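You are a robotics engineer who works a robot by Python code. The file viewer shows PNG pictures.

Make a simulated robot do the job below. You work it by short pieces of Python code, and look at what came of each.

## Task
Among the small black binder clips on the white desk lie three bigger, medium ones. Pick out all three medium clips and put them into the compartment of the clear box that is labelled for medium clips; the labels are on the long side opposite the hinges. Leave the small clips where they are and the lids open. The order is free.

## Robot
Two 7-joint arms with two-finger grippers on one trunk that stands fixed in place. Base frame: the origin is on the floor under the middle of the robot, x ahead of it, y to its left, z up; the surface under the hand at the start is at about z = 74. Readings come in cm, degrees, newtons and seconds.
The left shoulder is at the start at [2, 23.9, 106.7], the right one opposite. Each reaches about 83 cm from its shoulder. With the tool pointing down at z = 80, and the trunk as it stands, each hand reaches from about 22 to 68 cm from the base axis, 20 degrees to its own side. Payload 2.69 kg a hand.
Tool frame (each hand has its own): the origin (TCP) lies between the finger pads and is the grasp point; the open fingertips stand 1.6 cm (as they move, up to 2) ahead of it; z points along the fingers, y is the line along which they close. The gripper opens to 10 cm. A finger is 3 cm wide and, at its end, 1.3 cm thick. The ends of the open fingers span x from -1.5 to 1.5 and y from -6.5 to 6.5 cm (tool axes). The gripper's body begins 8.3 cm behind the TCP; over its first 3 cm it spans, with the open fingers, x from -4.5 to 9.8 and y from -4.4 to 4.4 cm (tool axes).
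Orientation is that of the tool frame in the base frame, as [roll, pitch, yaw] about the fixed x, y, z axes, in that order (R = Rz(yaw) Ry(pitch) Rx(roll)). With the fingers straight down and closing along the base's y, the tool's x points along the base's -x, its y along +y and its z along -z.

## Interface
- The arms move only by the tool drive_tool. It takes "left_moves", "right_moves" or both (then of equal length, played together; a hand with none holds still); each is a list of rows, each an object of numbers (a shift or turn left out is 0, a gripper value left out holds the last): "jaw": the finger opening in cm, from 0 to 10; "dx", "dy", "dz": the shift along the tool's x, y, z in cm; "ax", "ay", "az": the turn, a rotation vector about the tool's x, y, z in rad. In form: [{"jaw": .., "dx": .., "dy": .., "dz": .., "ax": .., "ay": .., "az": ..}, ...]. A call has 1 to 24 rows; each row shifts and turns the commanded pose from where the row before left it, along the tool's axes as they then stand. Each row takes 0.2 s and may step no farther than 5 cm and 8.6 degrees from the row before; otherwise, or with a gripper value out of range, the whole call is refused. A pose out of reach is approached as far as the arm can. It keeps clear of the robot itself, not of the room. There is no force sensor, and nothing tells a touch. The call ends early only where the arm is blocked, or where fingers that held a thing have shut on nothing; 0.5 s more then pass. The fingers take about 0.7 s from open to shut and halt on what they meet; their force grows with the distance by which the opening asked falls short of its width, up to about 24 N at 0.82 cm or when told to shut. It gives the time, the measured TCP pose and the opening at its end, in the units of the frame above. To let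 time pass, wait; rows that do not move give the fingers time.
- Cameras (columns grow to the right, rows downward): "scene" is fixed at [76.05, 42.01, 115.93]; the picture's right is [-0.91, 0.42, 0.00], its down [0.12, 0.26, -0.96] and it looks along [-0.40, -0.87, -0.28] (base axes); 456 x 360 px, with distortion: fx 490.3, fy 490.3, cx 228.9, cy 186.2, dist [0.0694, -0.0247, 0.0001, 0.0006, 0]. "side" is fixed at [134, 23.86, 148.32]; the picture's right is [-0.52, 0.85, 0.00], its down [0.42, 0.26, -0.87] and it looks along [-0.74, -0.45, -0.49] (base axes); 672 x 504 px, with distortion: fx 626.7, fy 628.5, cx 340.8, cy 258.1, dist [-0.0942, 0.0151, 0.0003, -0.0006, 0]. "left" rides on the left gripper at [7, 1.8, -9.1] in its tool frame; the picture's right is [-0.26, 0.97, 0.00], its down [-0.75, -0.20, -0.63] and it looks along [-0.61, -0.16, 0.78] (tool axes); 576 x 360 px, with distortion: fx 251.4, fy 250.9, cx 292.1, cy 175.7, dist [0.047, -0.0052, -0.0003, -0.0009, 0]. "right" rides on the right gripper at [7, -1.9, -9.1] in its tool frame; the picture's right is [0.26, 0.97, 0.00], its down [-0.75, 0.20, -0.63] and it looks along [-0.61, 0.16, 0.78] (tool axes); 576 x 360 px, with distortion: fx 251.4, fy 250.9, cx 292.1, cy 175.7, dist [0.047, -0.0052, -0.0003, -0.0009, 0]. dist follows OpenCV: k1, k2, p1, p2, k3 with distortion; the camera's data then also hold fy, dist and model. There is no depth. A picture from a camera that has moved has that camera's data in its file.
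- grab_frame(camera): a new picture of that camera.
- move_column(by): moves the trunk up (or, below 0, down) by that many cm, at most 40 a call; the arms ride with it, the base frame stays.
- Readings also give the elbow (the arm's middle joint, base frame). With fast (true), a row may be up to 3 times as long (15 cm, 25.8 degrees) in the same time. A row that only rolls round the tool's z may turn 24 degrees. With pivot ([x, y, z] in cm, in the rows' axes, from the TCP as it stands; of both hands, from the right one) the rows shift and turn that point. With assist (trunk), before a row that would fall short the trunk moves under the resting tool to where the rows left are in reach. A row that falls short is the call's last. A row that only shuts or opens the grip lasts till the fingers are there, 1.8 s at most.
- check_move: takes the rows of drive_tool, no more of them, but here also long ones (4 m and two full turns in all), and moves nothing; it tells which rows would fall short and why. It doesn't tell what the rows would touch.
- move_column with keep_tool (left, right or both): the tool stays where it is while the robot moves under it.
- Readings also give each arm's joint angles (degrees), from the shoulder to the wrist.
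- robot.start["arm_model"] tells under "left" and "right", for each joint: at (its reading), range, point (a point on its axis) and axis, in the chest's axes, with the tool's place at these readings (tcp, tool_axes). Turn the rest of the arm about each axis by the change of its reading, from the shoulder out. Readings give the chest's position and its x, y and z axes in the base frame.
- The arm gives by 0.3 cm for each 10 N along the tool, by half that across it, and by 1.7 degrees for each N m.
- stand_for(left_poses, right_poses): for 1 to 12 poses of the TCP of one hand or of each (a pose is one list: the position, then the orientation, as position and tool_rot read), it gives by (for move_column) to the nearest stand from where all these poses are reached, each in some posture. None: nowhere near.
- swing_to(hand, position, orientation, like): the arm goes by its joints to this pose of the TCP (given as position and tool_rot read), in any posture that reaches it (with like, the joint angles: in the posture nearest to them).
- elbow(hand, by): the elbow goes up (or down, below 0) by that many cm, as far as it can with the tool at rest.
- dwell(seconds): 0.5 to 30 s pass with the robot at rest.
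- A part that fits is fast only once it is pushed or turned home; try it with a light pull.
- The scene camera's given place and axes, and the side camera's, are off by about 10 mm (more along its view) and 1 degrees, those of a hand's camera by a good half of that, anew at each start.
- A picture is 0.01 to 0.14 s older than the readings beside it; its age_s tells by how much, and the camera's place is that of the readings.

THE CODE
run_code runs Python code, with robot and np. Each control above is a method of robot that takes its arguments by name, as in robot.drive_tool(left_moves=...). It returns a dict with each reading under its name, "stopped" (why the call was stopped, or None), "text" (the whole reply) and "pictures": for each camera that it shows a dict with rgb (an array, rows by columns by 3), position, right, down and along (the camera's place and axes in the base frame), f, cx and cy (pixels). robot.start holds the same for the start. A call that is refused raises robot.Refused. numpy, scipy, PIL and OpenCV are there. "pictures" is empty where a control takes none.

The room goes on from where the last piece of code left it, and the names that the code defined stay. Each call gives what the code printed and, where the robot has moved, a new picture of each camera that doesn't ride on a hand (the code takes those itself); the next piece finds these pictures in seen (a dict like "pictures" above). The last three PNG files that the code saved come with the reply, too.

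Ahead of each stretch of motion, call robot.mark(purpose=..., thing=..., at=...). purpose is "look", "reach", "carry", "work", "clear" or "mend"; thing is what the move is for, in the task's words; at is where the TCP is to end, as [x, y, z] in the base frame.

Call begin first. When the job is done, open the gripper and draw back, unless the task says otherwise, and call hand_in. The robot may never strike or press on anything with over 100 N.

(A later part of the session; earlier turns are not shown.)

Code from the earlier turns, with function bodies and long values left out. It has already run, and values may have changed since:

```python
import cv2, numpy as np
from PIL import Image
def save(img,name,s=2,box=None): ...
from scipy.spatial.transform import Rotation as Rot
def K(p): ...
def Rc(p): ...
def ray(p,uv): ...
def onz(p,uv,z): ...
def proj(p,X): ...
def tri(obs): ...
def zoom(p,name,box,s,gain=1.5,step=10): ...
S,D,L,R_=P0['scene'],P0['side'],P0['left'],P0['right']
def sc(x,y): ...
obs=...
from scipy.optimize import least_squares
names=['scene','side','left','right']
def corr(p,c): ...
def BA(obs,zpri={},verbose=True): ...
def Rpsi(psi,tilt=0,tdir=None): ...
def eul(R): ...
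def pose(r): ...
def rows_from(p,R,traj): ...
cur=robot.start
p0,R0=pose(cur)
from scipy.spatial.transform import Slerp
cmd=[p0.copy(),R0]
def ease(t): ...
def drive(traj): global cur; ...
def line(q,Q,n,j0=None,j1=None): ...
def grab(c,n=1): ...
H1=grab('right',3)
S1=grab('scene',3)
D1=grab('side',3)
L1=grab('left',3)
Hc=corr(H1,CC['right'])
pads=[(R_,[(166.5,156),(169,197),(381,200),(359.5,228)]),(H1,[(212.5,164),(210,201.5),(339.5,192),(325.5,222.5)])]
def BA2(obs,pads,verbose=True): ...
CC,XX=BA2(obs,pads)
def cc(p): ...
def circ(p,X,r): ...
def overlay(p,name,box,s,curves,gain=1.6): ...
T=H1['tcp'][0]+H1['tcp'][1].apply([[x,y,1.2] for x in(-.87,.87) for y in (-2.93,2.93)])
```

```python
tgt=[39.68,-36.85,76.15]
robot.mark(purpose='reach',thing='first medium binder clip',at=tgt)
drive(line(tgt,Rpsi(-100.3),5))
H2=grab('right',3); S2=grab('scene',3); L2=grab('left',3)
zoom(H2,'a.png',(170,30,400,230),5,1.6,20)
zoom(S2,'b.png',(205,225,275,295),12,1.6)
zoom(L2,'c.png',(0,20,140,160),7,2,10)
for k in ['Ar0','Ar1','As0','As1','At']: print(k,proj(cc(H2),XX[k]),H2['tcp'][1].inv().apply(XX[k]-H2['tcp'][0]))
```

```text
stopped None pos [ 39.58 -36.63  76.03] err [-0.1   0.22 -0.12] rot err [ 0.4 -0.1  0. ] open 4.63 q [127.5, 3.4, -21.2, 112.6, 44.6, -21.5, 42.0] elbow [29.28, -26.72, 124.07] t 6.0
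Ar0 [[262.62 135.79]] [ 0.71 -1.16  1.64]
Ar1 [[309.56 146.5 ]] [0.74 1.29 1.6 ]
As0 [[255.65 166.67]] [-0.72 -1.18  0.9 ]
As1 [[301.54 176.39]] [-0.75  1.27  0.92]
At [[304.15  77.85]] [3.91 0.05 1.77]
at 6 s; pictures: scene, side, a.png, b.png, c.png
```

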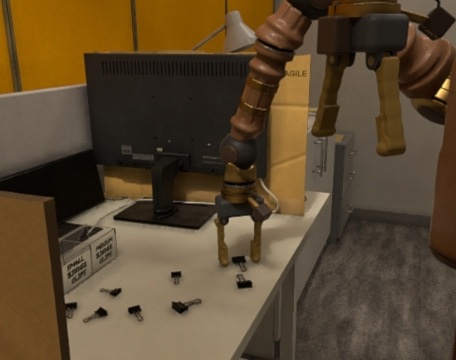

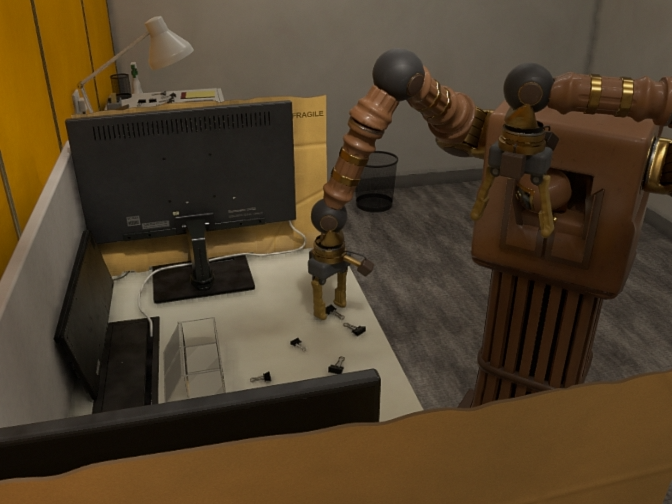

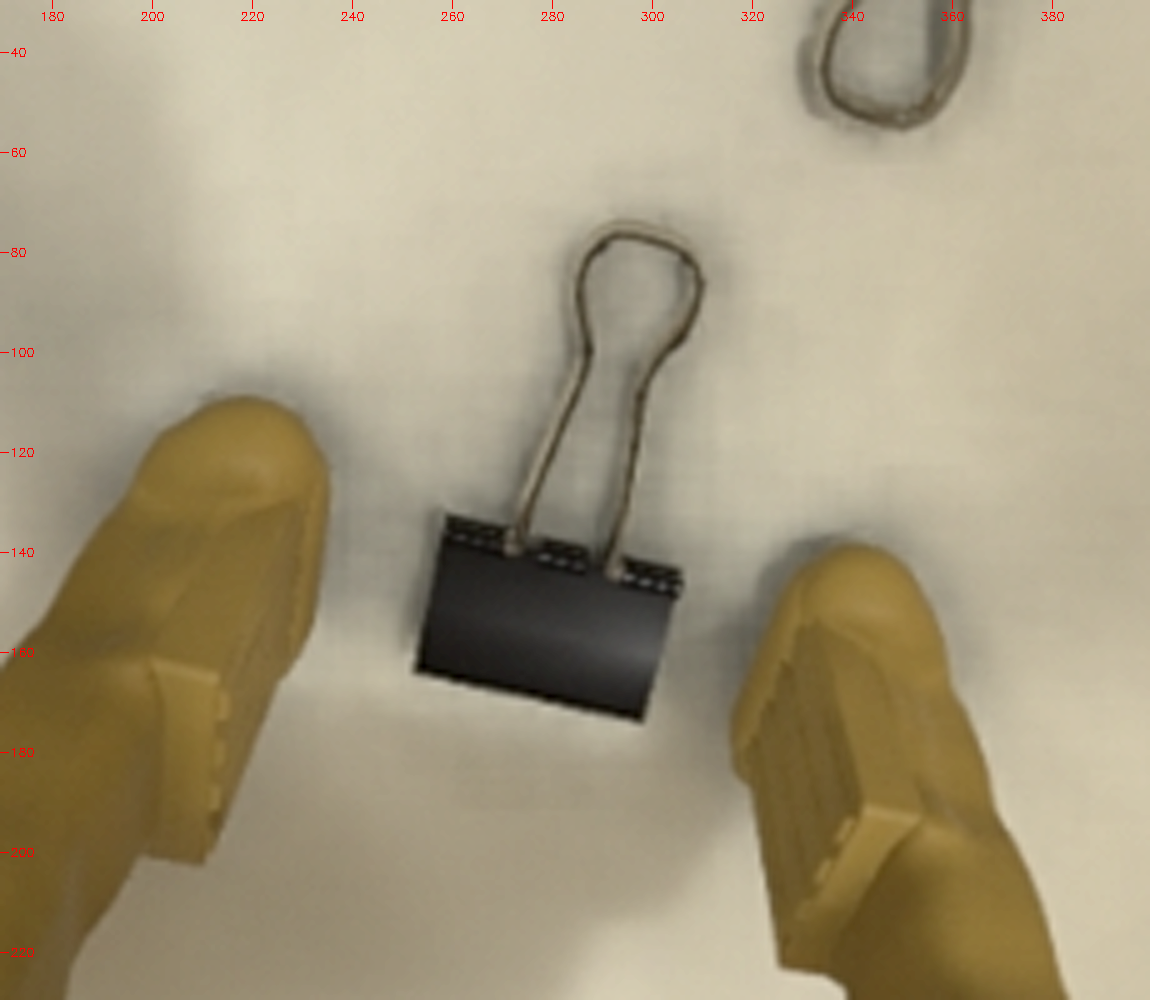

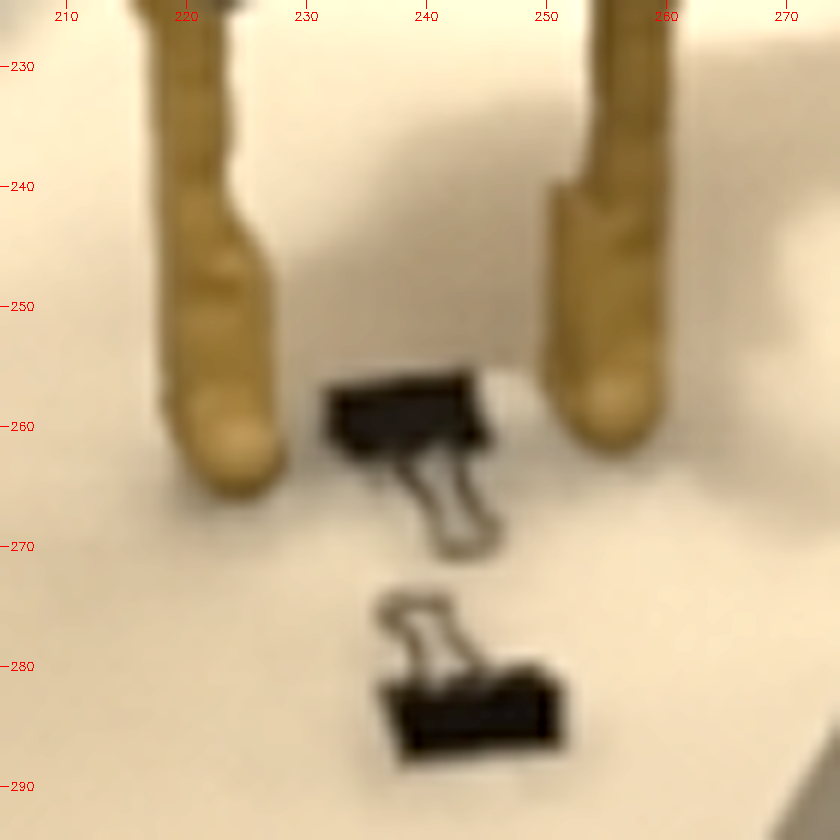

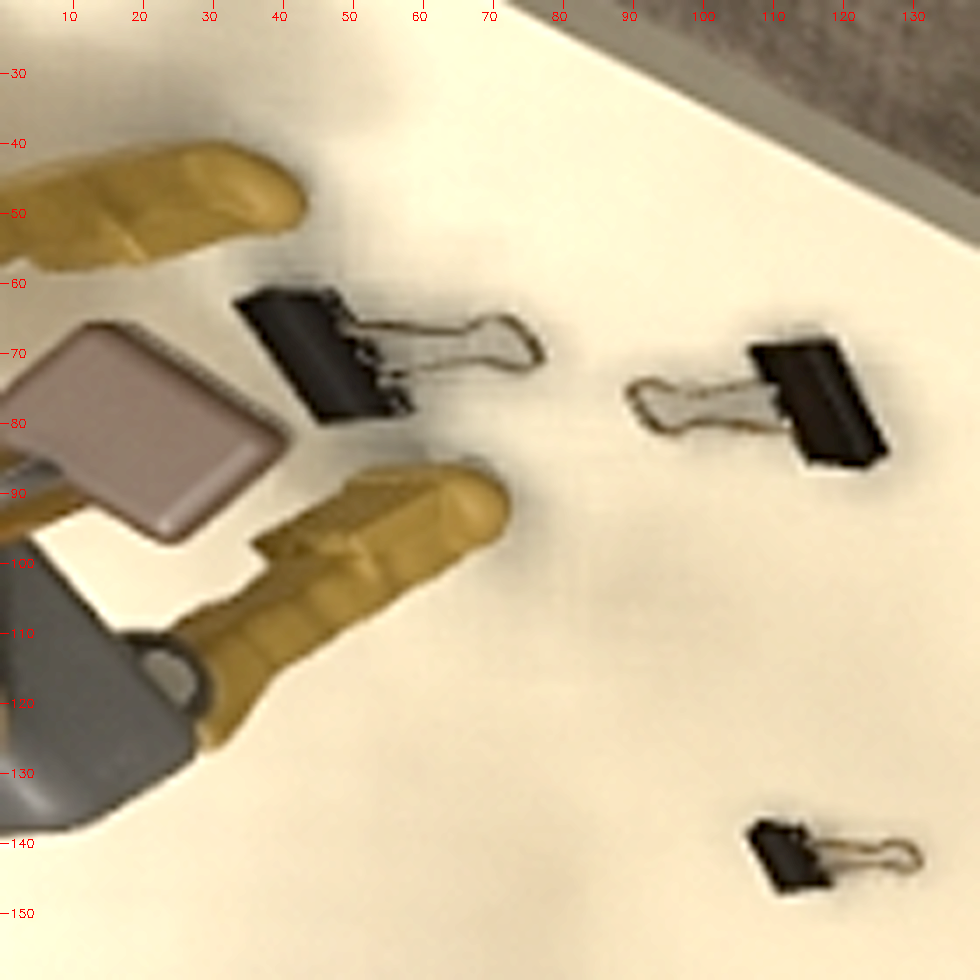

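```python
drive([(cmd[0],cmd[1],1.5)])
H3=grab('right',3); S3=grab('scene',3)
zoom(H3,'a.png',(170,30,400,230),5,1.6,20)
zoom(S3,'b.png',(205,205,275,295),12,1.6)
```

```text
stopped None pos [ 39.45 -36.65  76.13] err [-0.23  0.2  -0.02] rot err [ 0.5 -0.  -0.1] open 2.57 q [127.6, 3.4, -21.3, 112.8, 44.5, -21.6, 41.9] elbow [29.44, -26.63, 124.11] t 7.3
at 7 s; pictures: scene, side, a.png, b.png
```

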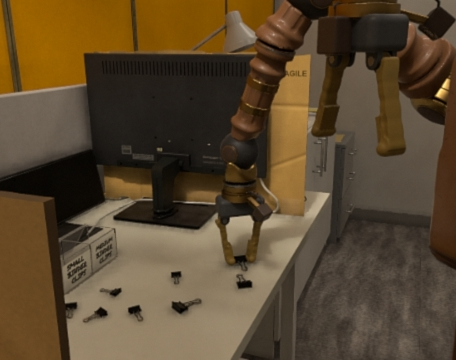

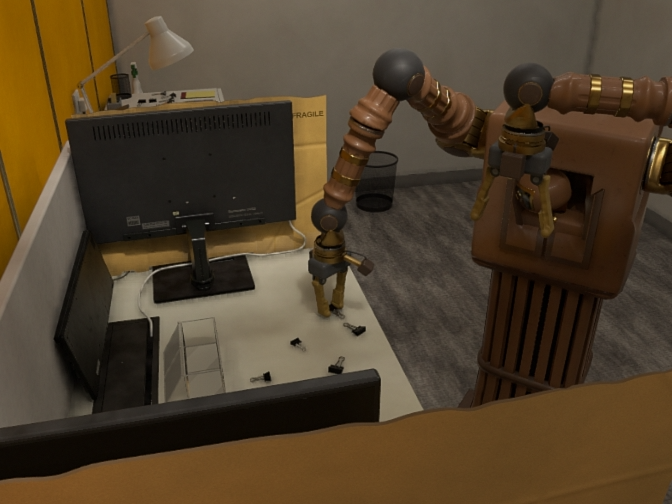

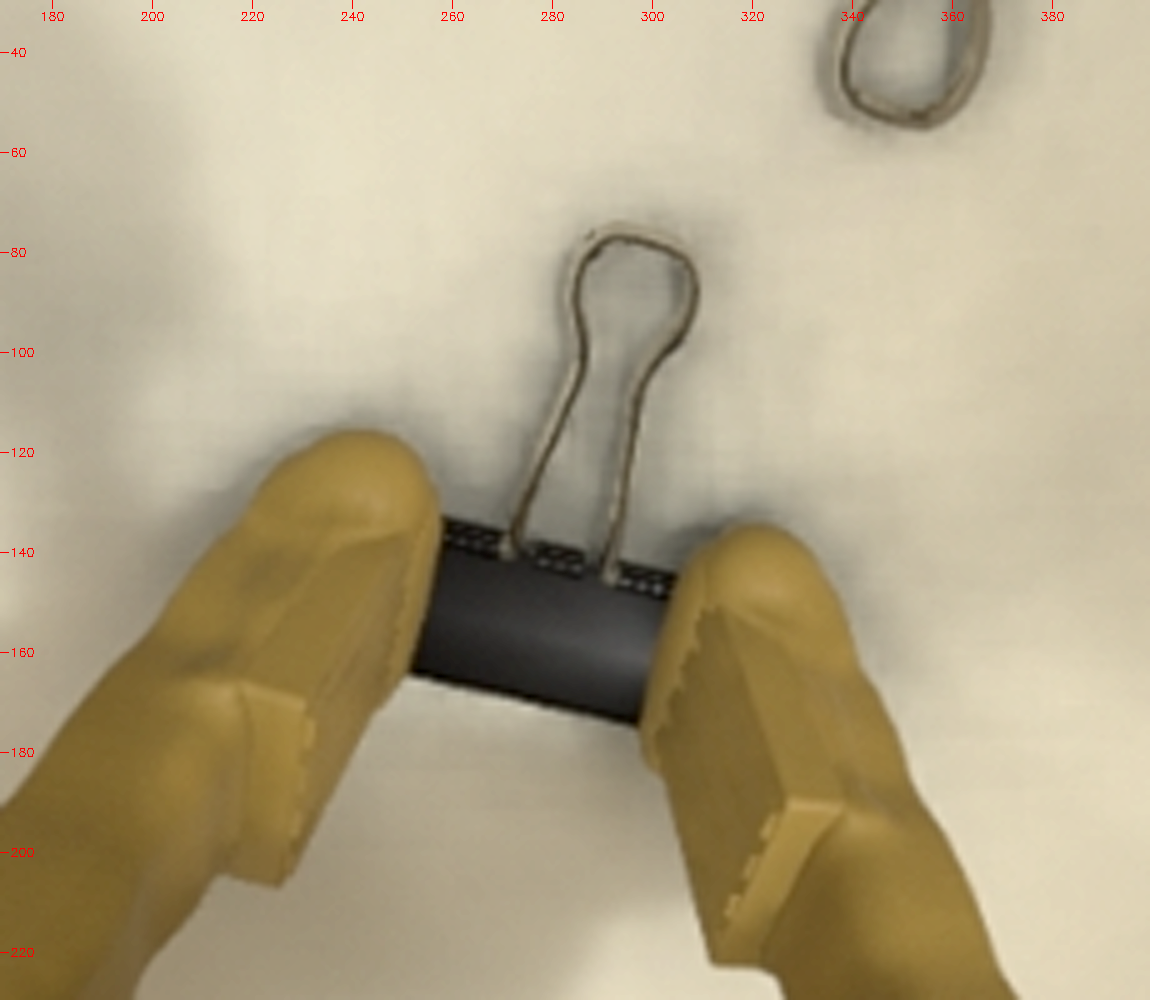

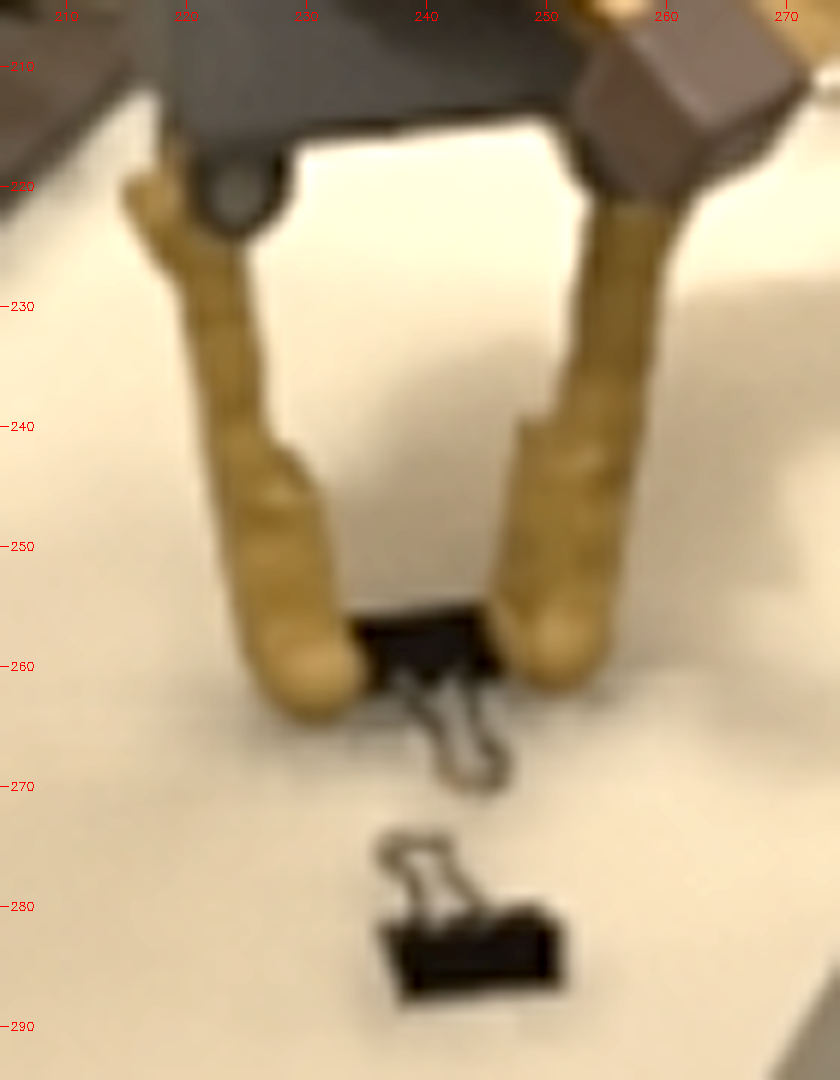

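```python
def bez(P1,P2,q,Q,n,j0=None,j1=None,r0=0.1,r1=1.0,ja=0.3):
    P=np.array([cmd[0],P1,P2,q],float); t=np.linspace(0,1,400)[:,None]
    B=(1-t)**3*P[0]+3*(1-t)**2*t*P[1]+3*(1-t)*t**2*P[2]+t**3*P[3]
    L_=np.r_[0,np.cumsum(np.linalg.norm(np.diff(B,axis=0),axis=1))]; L_/=L_[-1]
    sl=Slerp([0,1],Rot.concatenate([cmd[1],Q])); tr=[]
    for i in range(1,n+1):
        s=ease(i/n); u=np.clip((s-r0)/(r1-r0),0,1); u=.5*u+.5*ease(u)
        tr.append((np.array([np.interp(s,L_,B[:,k]) for k in range(3)]),sl(u),None if j1 is None else j0+(j1-j0)*np.clip((s-ja)/0.4,0,1)))
    return tr
BC=np.mean([XX[k] for k in ['FT0','FT1','BT0','BT1']],0)
out=np.array([np.cos(np.radians(-44)),np.sin(np.radians(-44)),0]); lng=np.array([-out[1],out[0],0])
tgt=BC+0.3*out; tgt[2]=84.5
tr=bez(cmd[0]+[0,0,14],tgt+[-5,2.5,6],tgt,Rpsi(-44,26),16)
print(np.array([t[0] for t in tr]))
ck=robot.check_move(right_moves=rows_from(cmd[0],cmd[1],tr))['text']; print(ck)
if 'every row' in ck:
    robot.mark(purpose='carry',thing='first medium binder clip to the medium compartment',at=[float(v) for v in tgt])
    drive(tr)
    H4=grab('right',3); S4=grab('scene',3); D4=grab('side',3)
    rim=np.array([XX[k] for k in ['FT0','FT1','BT1','BT0','FT0']])
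    overlay(H4,'a.png',(100,0,480,300),4,[proj(cc(H4),rim)])
    zoom(S4,'b.png',(45,150,185,305),6,1.6)
    zoom(D4,'c.png',(150,250,290,410),6,1.6)
```

```text
[[ 39.69 -36.85  76.56]
 [ 39.77 -36.89  77.7 ]
 [ 40.13 -37.05  79.45]
 [ 41.   -37.45  81.55]
 [ 42.56 -38.16  83.68]
 [ 44.8  -39.18  85.5 ]
 [ 47.5  -40.41  86.85]
 [ 50.47 -41.77  87.72]
 [ 53.52 -43.16  88.14]
 [ 56.49 -44.53  88.15]
 [ 59.25 -45.81  87.82]
 [ 61.67 -46.94  87.2 ]
 [ 63.63 -47.86  86.38]
 [ 65.03 -48.53  85.51]
 [ 65.84 -48.93  84.79]
 [ 66.1  -49.05  84.5 ]]
every row is in reach
stopped None pos [ 65.73 -49.01  84.52] err [-0.37  0.04  0.02] rot err [0.19 0.4  0.18] open 2.57 q [108.8, 8.0, -29.4, 48.9, 19.4, -39.2, 19.4] elbow [32.86, -29.68, 114.4] t 11.1
at 11 s; pictures: scene, side, a.png, b.png, c.png
```

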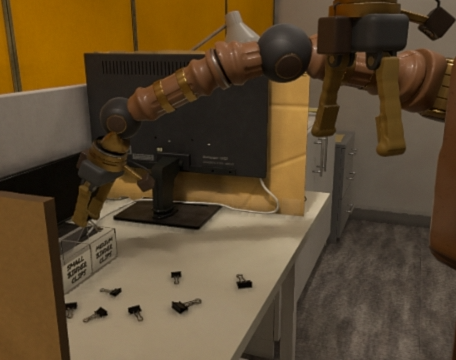

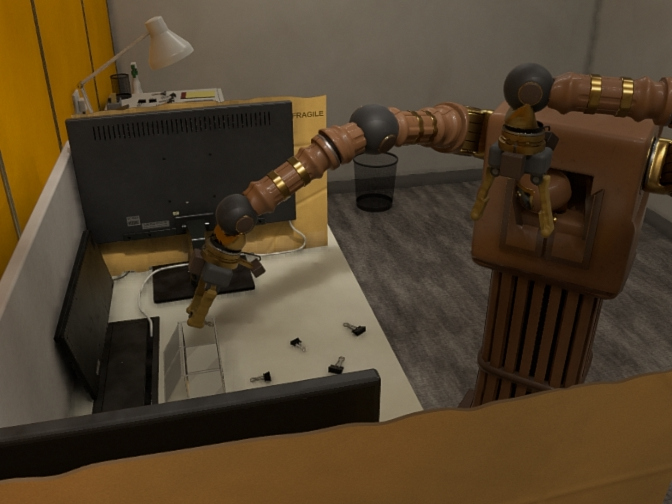

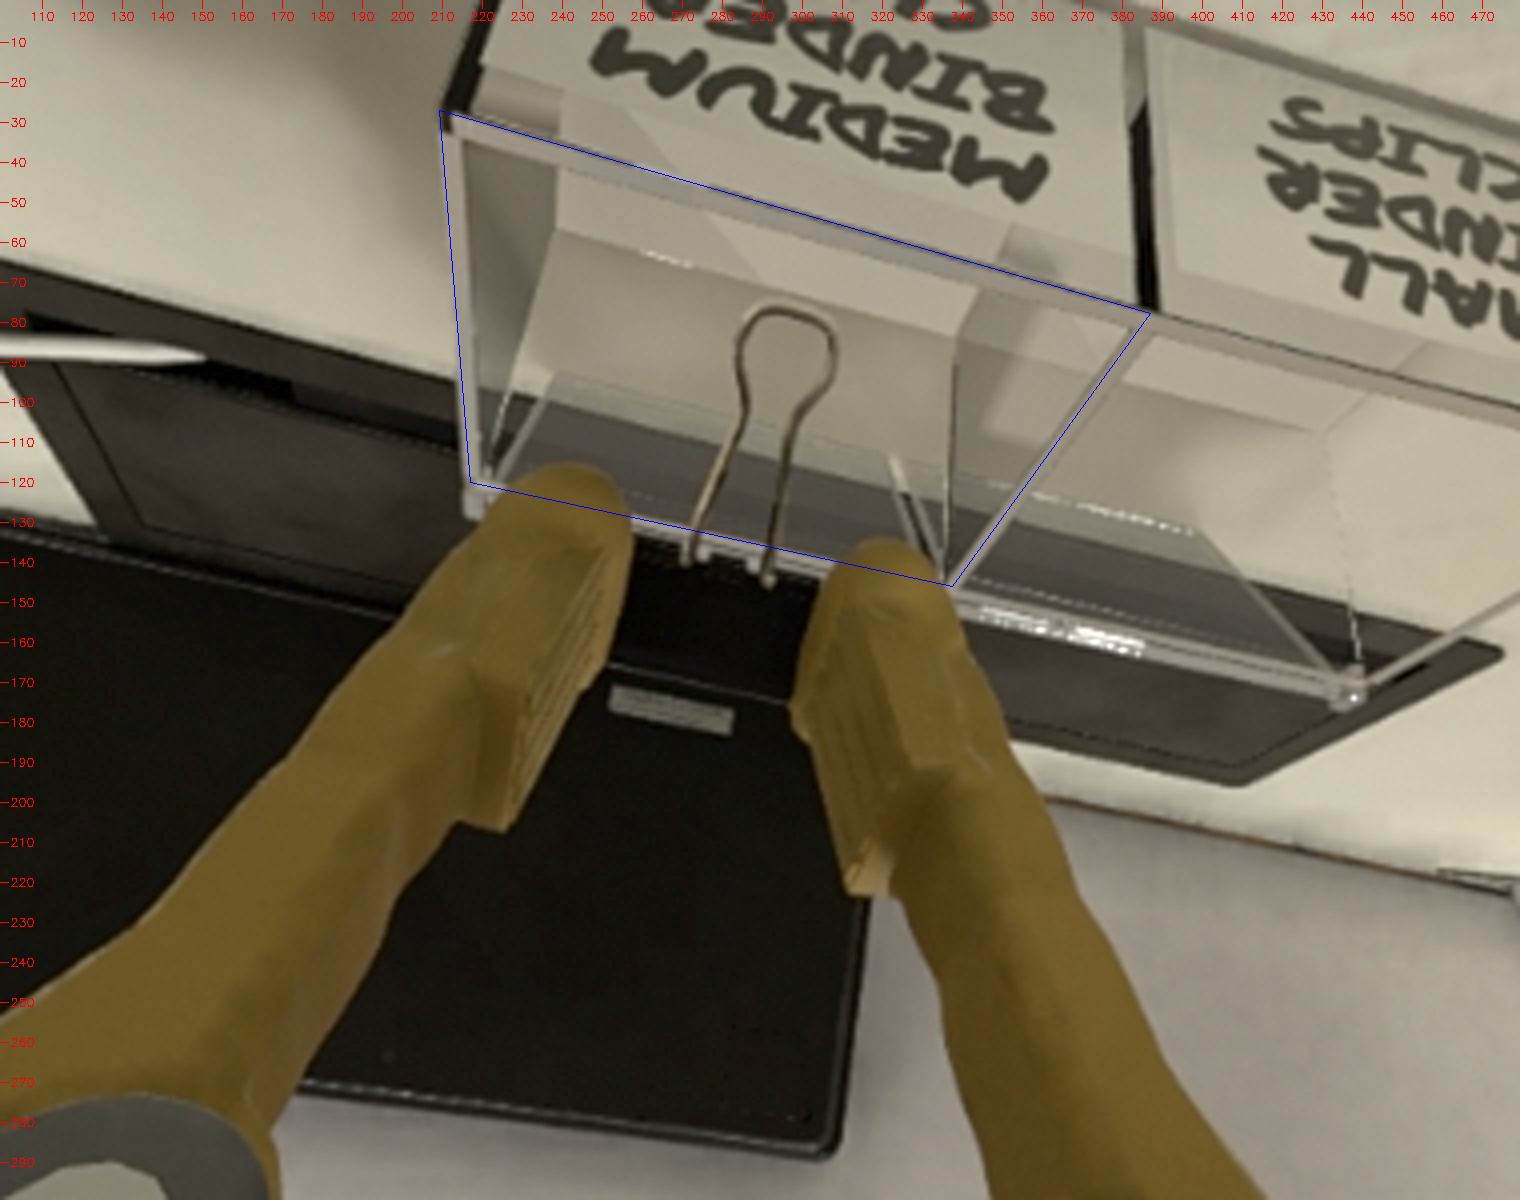

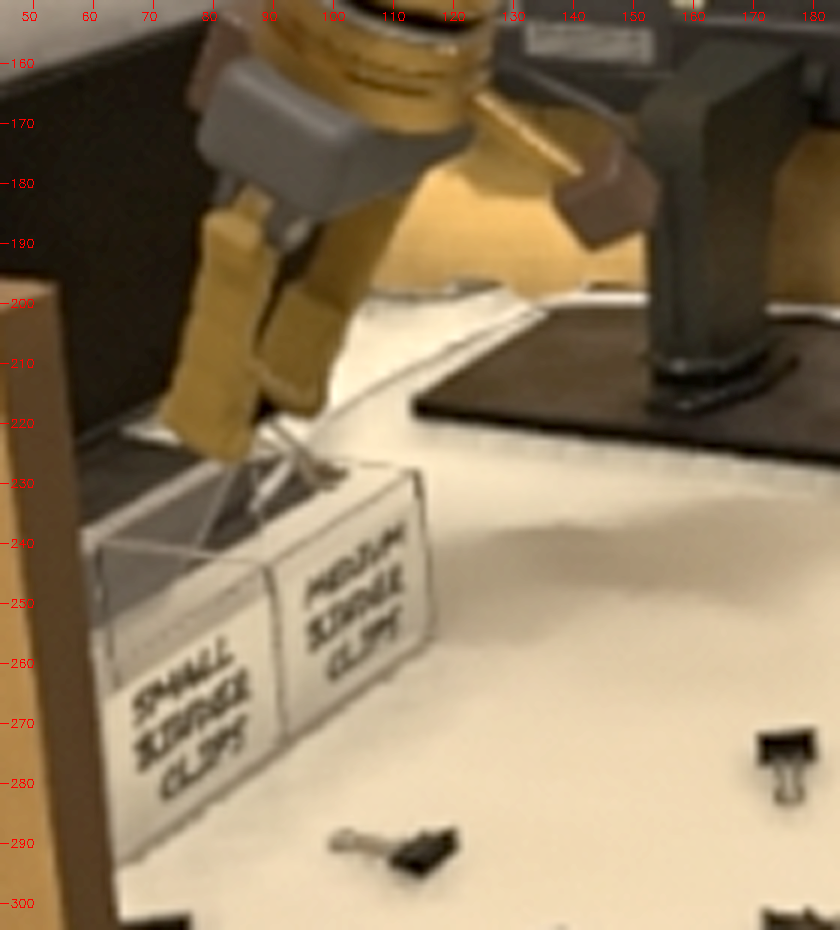

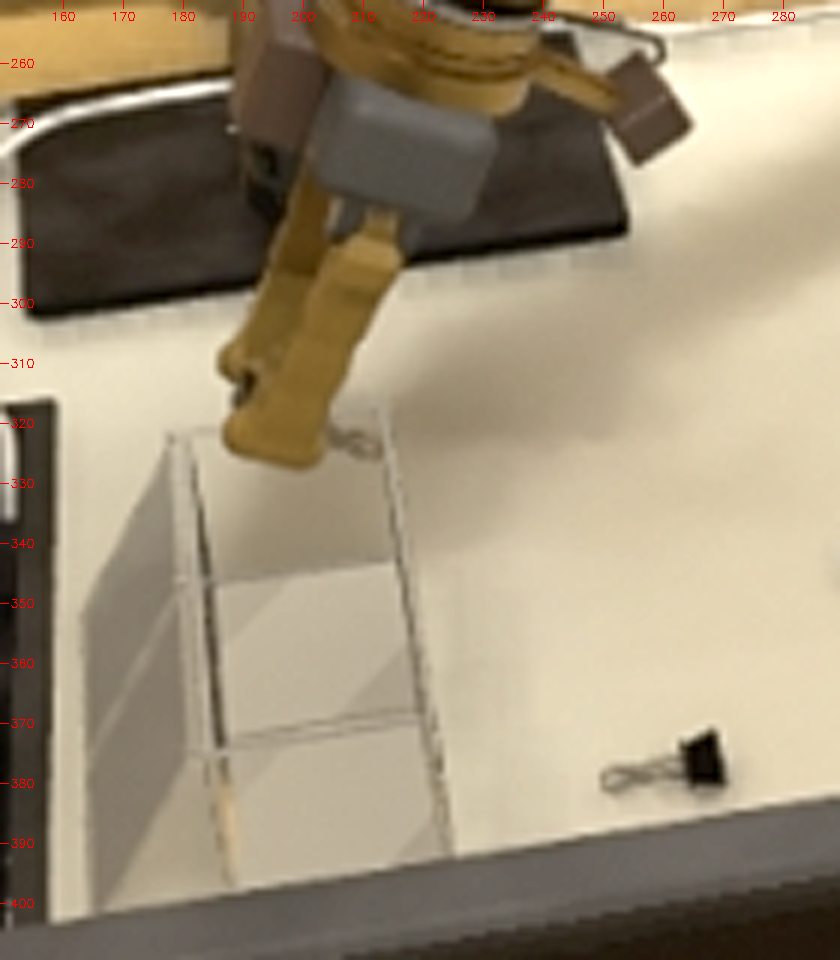

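```python
def bx(X): X=np.array(X)-BC; return np.array([X@out,X@lng,X[2]+BC[2]])
for uv in [(215.5,34.5),(381,81.5),(336,143.5),(220,119)]: print('inner',bx(onz(cc(H4),uv,80.12)))
p,R=H4['tcp']; print('tcp',bx(p))
for n,v in [('tip',[4.05,0,1.77]),('farsphere',[-1,1.95,1.3]),('farsphere',[-1,-1.95,1.3]),('shank',[1.1,3.35,-2.5]),('shank',[1.1,-3.35,-2.5])]: print(n,bx(p+R.apply(v)))
print(bx(tri([(cc(H4),(298,77)),(cc(S4),(100,229.5)),(cc(D4),(212.5,324))])[0]))
```

```text
inner [-2.84 -3.87 80.12]
inner [-2.85  3.87 80.12]
inner [ 2.82  3.93 80.12]
inner [ 3.05 -3.84 80.12]
tcp [ 0.01 -0.22 84.52]
tip [-2.88 -0.22 81.17]
farsphere [ 1.48  1.72 83.78]
farsphere [ 1.46 -2.18 83.78]
shank [-2.05  3.14 86.29]
shank [-2.08 -3.56 86.3 ]
[-2.74 -0.11 81.27]
at 11 s; pictures: none, as the robot has not moved
```

```python
hov=cmd[0]+0.42*out+0.17*lng
tr=[]
for z,s in [(84.2,.7),(83.4,1),(82.1,1),(80.6,1),(79.3,1),(78.5,1),(78.2,1)]:
    q=cmd[0]+(hov-cmd[0])*s; q[2]=z; tr.append((q,cmd[1],None))
ck=robot.check_move(right_moves=rows_from(cmd[0],cmd[1],tr))['text']; print(ck)
if 'every row' in ck:
    robot.mark(purpose='carry',thing='first medium binder clip into the medium compartment',at=[float(v) for v in tr[-1][0]])
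    drive(tr); print(bx(pose(cur)[0]))
    H5=grab('right',3); S5=grab('scene',3); D5=grab('side',3); L5=grab('left',3)
    overlay(H5,'a.png',(60,0,520,330),3,[proj(cc(H5),rim)])
    overlay(L5,'b.png',(20,160,170,290),6,[proj(cc(L5),rim)],2)
    overlay(D5,'c.png',(150,270,290,410),6,[proj(cc(D5),rim)])
```

```text
every row is in reach
stopped None pos [ 66.22 -48.92  78.14] err [-0.3   0.3  -0.06] rot err [0.23 0.4  0.27] open 2.57 q [99.4, 9.8, -28.1, 41.6, 19.9, -37.0, 21.6] elbow [33.48, -30.53, 109.3] t 13.1
[ 0.3   0.18 78.14]
at 13 s; pictures: scene, side, a.png, b.png, c.png
```

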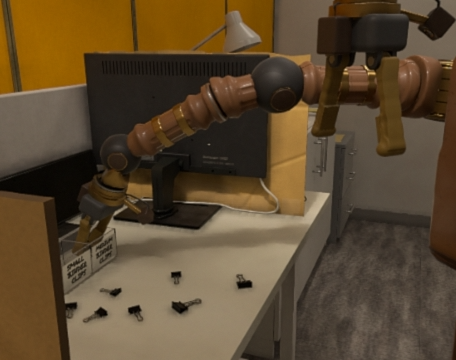

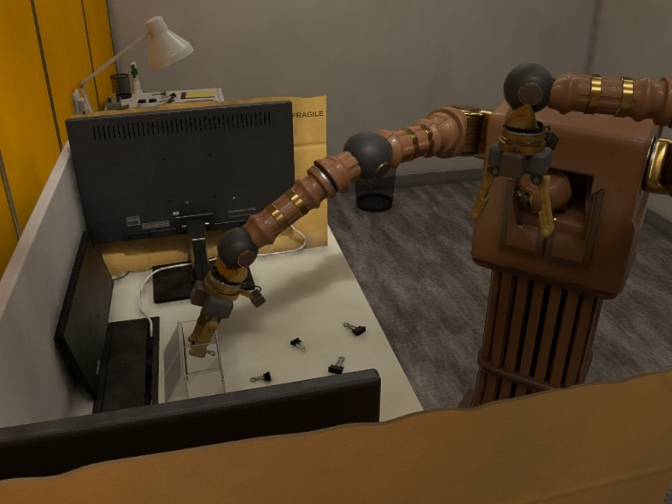

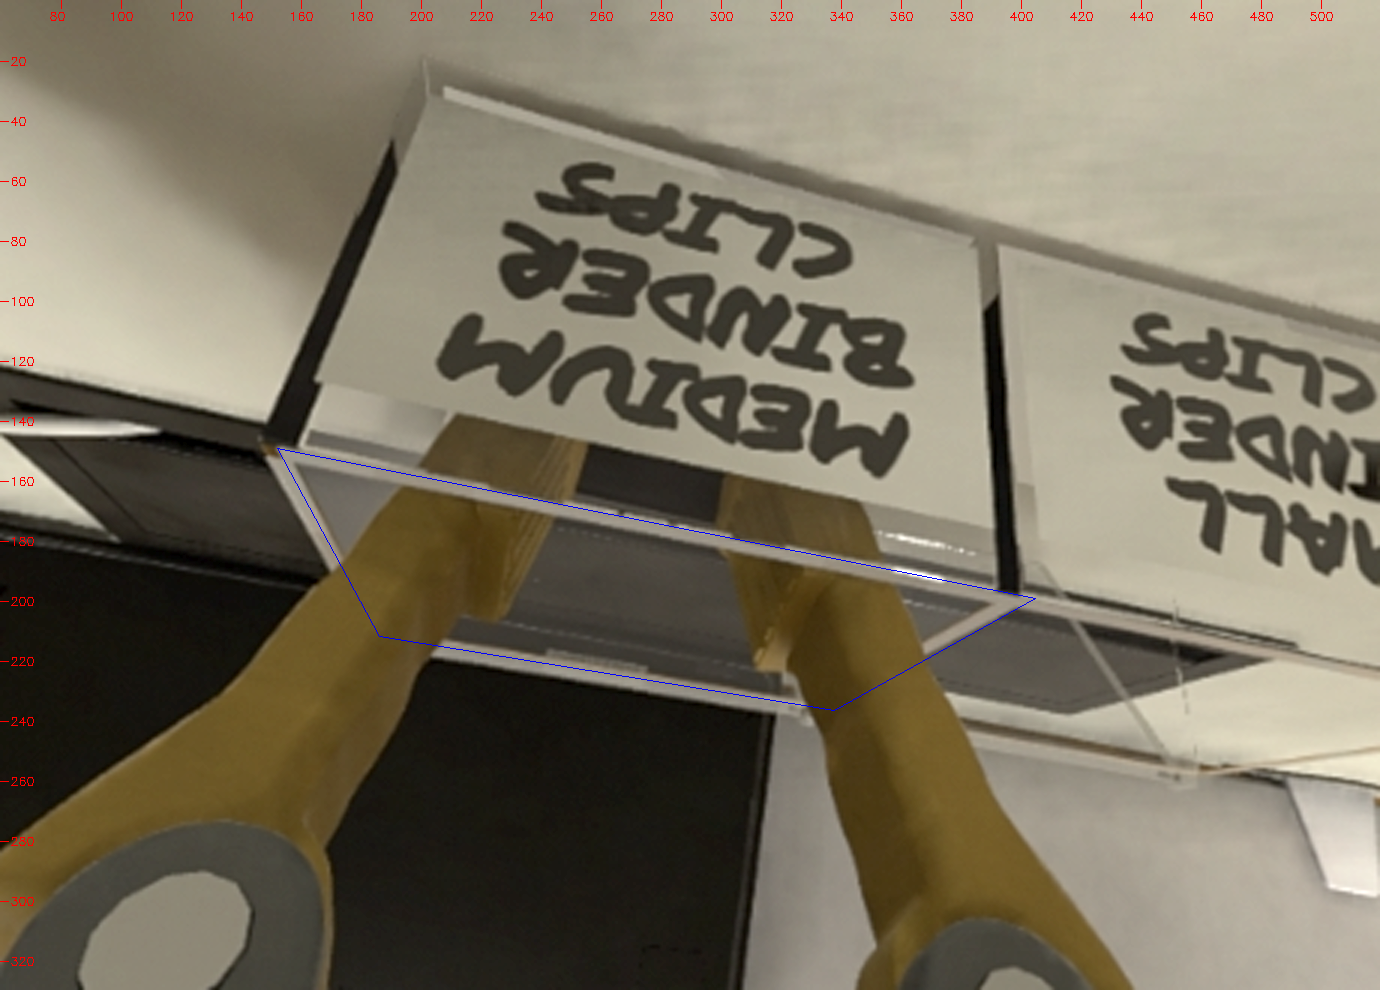

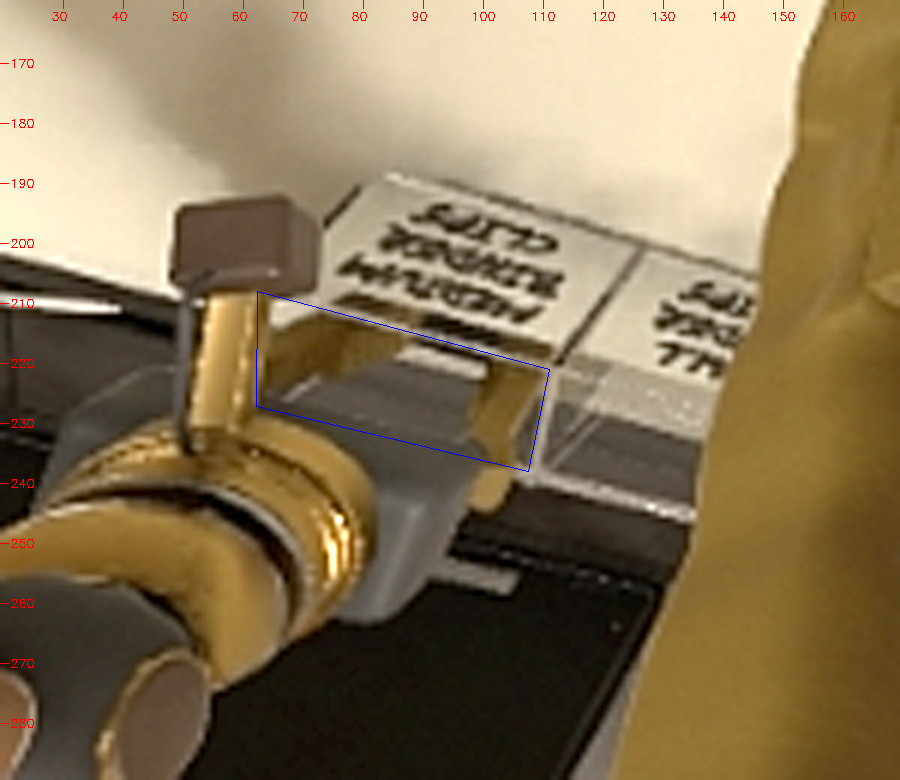

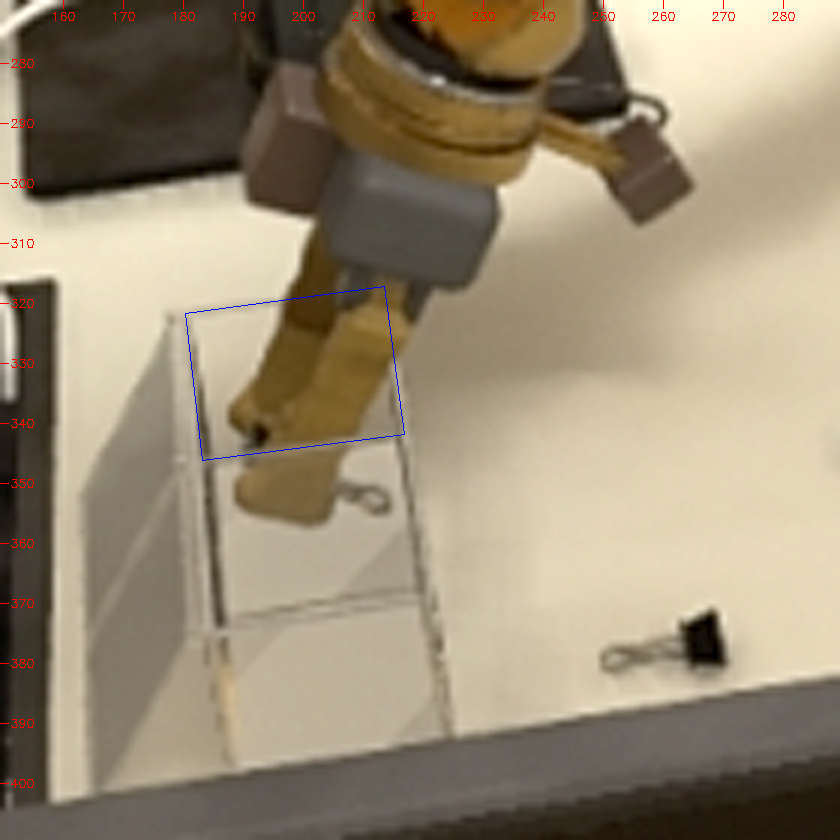

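```python
q=cmd[0]-0.25*lng+[0,0,-0.1]
robot.mark(purpose='clear',thing='first medium binder clip',at=[float(v) for v in q])
drive([(q,cmd[1],None),(q,cmd[1],3.15)]); print(bx(pose(cur)[0]))
REL=cmd[0].copy()
H6=grab('right',3); S6=grab('scene',3); D6=grab('side',3)
overlay(H6,'a.png',(60,0,520,330),3,[proj(cc(H6),rim)])
overlay(D6,'c.png',(150,270,290,410),6,[proj(cc(D6),rim)])
for k,a,b in [('B',(388.3,83.7),(377,99)),('C',(350.3,164),(364.3,164))]:
    pa,pb=onz(cc(R_),a,75.12),onz(cc(R_),b,75.12); m=(pa+pb)/2; d=XX[k+'t']-m
    print(k,m,np.linalg.norm(pa-pb),np.degrees(np.arctan2(*(pb-pa)[1::-1])),np.degrees(np.arctan2(d[1],d[0])),np.linalg.norm(d[:2]))
```

```text
stopped None pos [ 66.11 -49.36  78.  ] err [-0.23  0.04 -0.1 ] rot err [ 0.2  0.5 -0. ] open 3.16 q [99.4, 9.9, -28.0, 41.8, 19.8, -36.9, 21.2] elbow [33.45, -30.89, 109.15] t 13.8
[ 0.52 -0.21 78.  ]
B [ 42.99 -27.14  75.12] 2.5389215190979355 -11.58952182197081 -102.02131064214771 4.692779465348771
C [ 56.33 -25.14  75.12] 2.561457566132915 104.53937081465195 -168.114126304794 4.705470211906339
at 14 s; pictures: scene, side, a.png, c.png
```

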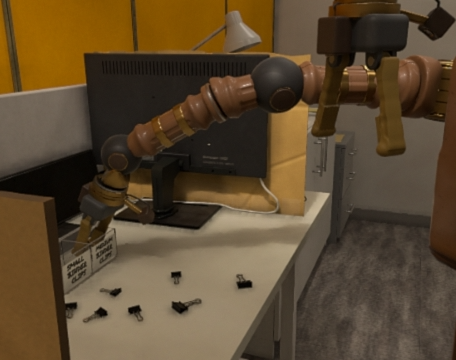

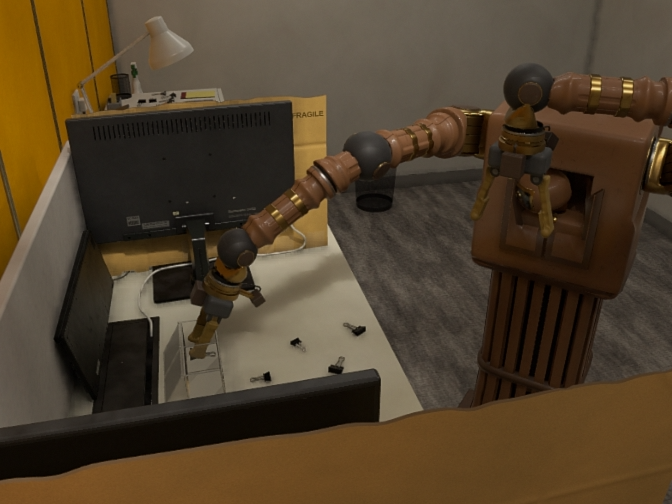

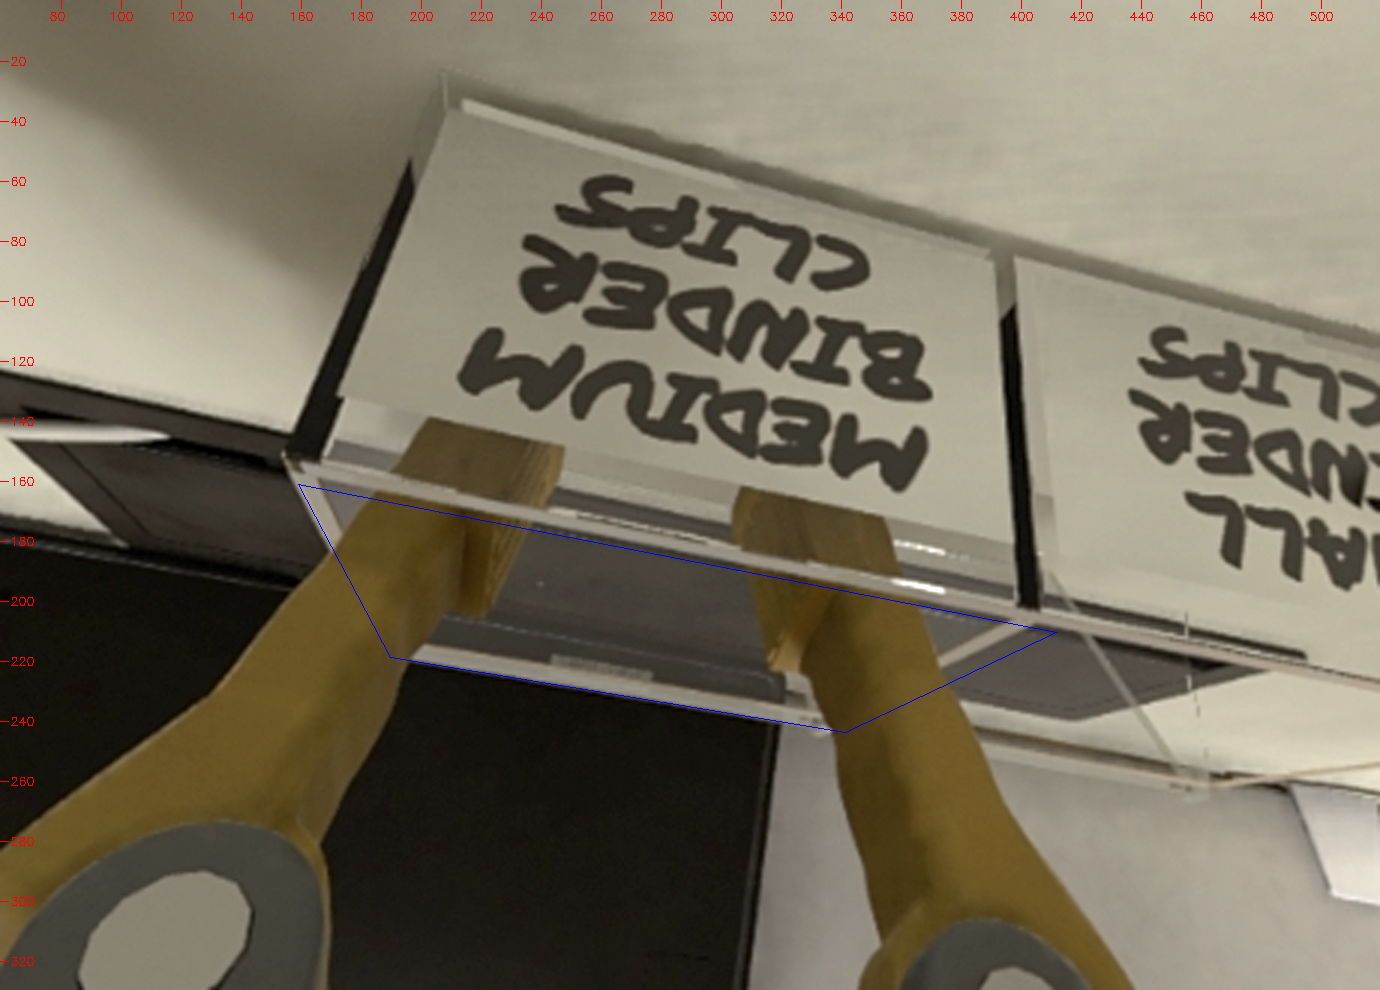

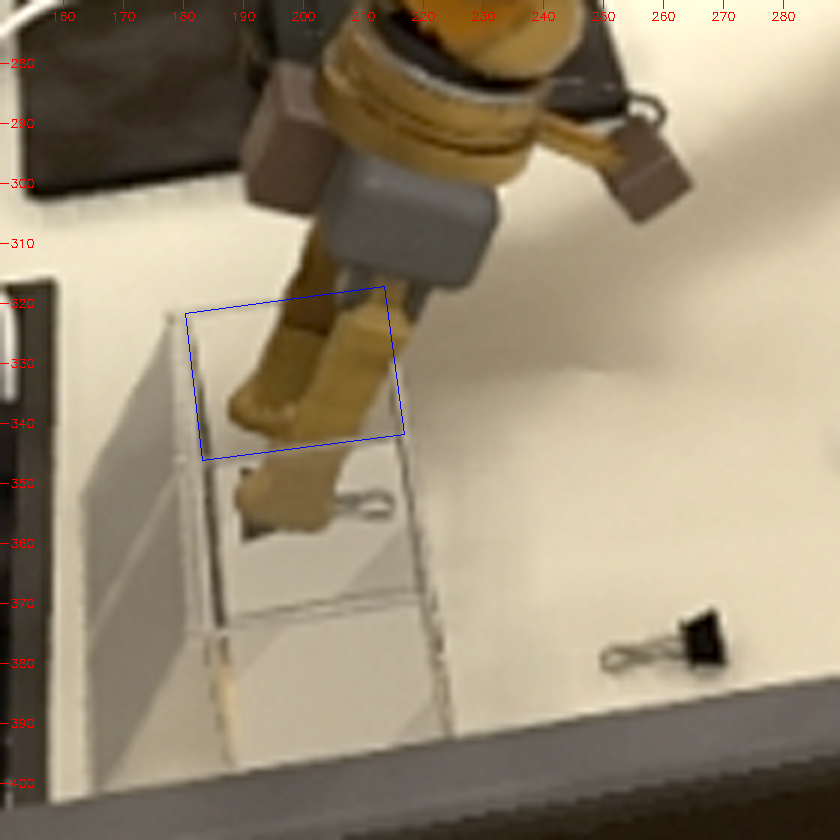

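```python
def trap(n,a=3):
    v=np.array([min(1,(i+.5)/a,(n-i-.5)/a) for i in range(n)]); return np.cumsum(v)/v.sum()
def plan(q,Q,up0,c1,c2,j0=None,j1=None,vmax=3.6,wmax=8.0,a=3):
    # straight rise by up0, then a Bezier arc with the turn
    q=np.array(q,float); P0_=cmd[0]+[0,0,up0]; P=np.array([P0_,P0_+c1,q+c2,q]); t=np.linspace(0,1,400)[:,None]
    B=(1-t)**3*P[0]+3*(1-t)**2*t*P[1]+3*(1-t)*t**2*P[2]+t**3*P[3]
    u=np.r_[0,np.cumsum(np.linalg.norm(np.diff(B,axis=0),axis=1))]; u/=u[-1]
    w=ease(u)
    B=np.vstack([cmd[0],B]); w=np.r_[0,w]; u=np.r_[0,u]
    ang=np.degrees((cmd[1].inv()*Q).magnitude())
    m=np.r_[0,np.cumsum(((np.linalg.norm(np.diff(B,axis=0),axis=1)/vmax)**6+(np.diff(w)*ang/wmax)**6)**(1/6))]
    n=int(np.ceil(m[-1]+a)); sl=Slerp([0,1],Rot.concatenate([cmd[1],Q])); tr=[]
    for s in trap(n,a)*m[-1]:
        tr.append((np.array([np.interp(s,m,B[:,k]) for k in range(3)]),sl(min(1,np.interp(s,m,w))),None if j1 is None else j0+(j1-j0)*np.clip((np.interp(s,m,u)-.25)/.15,0,1)))
    return tr
def dirv(a): return np.array([np.cos(np.radians(a)),np.sin(np.radians(a)),0])
def show(tr):
    rows=rows_from(cmd[0],cmd[1],tr)
    for t,r in zip(tr,rows): print(t[0],round(np.linalg.norm([r['dx'],r['dy'],r['dz']]),1),round(np.degrees(np.linalg.norm([r['ax'],r['ay'],r['az']])),1),t[2])
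    ck=robot.check_move(right_moves=rows)['text']; print(len(tr),ck); return 'every row' in ck
GB=np.array([42.99,-27.14,79.5])+0.7*dirv(-102)+[0.15,-0.2,0]
tr=plan(GB,Rpsi(78),4.5,[0,0,7],[2,-2,7],3.15,4.5)
if show(tr):
    robot.mark(purpose='reach',thing='second medium binder clip',at=[float(v) for v in GB])
    drive(tr)
    H7=grab('right',3); S7=grab('scene',3); D7=grab('side',3)
    zoom(H7,'a.png',(170,20,400,230),5,1.6,10)
    overlay(D7,'c.png',(150,290,390,410),6,[proj(cc(D7),rim)])
```

```text
[ 66.34 -49.4   78.7 ] 0.6 0.0 3.15
[ 66.34 -49.4   80.5 ] 1.8 0.0 3.15
[ 66.22 -49.29  83.48] 3.0 0.2 3.15
[ 64.25 -47.5   85.57] 3.4 5.0 3.15
[ 62.32 -45.75  86.22] 2.7 7.7 3.15
[ 60.76 -44.33  86.46] 2.1 7.9 3.2507803675588494
[ 59.39 -43.08  86.54] 1.8 8.0 3.723502822466345
[ 58.14 -41.94  86.54] 1.7 8.0 4.156807781772381
[ 56.95 -40.86  86.47] 1.6 8.0 4.5
[ 55.81 -39.82  86.35] 1.5 8.0 4.5
[ 54.69 -38.8   86.19] 1.5 8.0 4.5
[ 53.58 -37.79  85.98] 1.5 8.0 4.5
[ 52.46 -36.76  85.73] 1.5 8.0 4.5
[ 51.31 -35.71  85.42] 1.6 8.0 4.5
[ 50.11 -34.62  85.03] 1.7 8.0 4.5
[ 48.83 -33.44  84.54] 1.8 8.0 4.5
[ 47.41 -32.14  83.88] 2.0 7.9 4.5
[ 45.73 -30.59  82.87] 2.5 7.8 4.5
[ 44.05 -29.03  81.38] 2.7 5.5 4.5
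[ 43.19 -28.21  80.03] 1.8 1.5 4.5
[ 42.99 -28.02  79.5 ] 0.6 0.1 4.5
21 every row is in reach
stopped None pos [ 42.76 -27.97  79.54] err [-0.23  0.05  0.04] rot err [-0.3 -0.   0.2] open 4.52 q [134.7, 11.1, 0.9, 111.8, -21.5, -23.1, -65.3] elbow [26.28, -30.2, 126.88] t 18.7
at 19 s; pictures: scene, side, a.png, c.png
```

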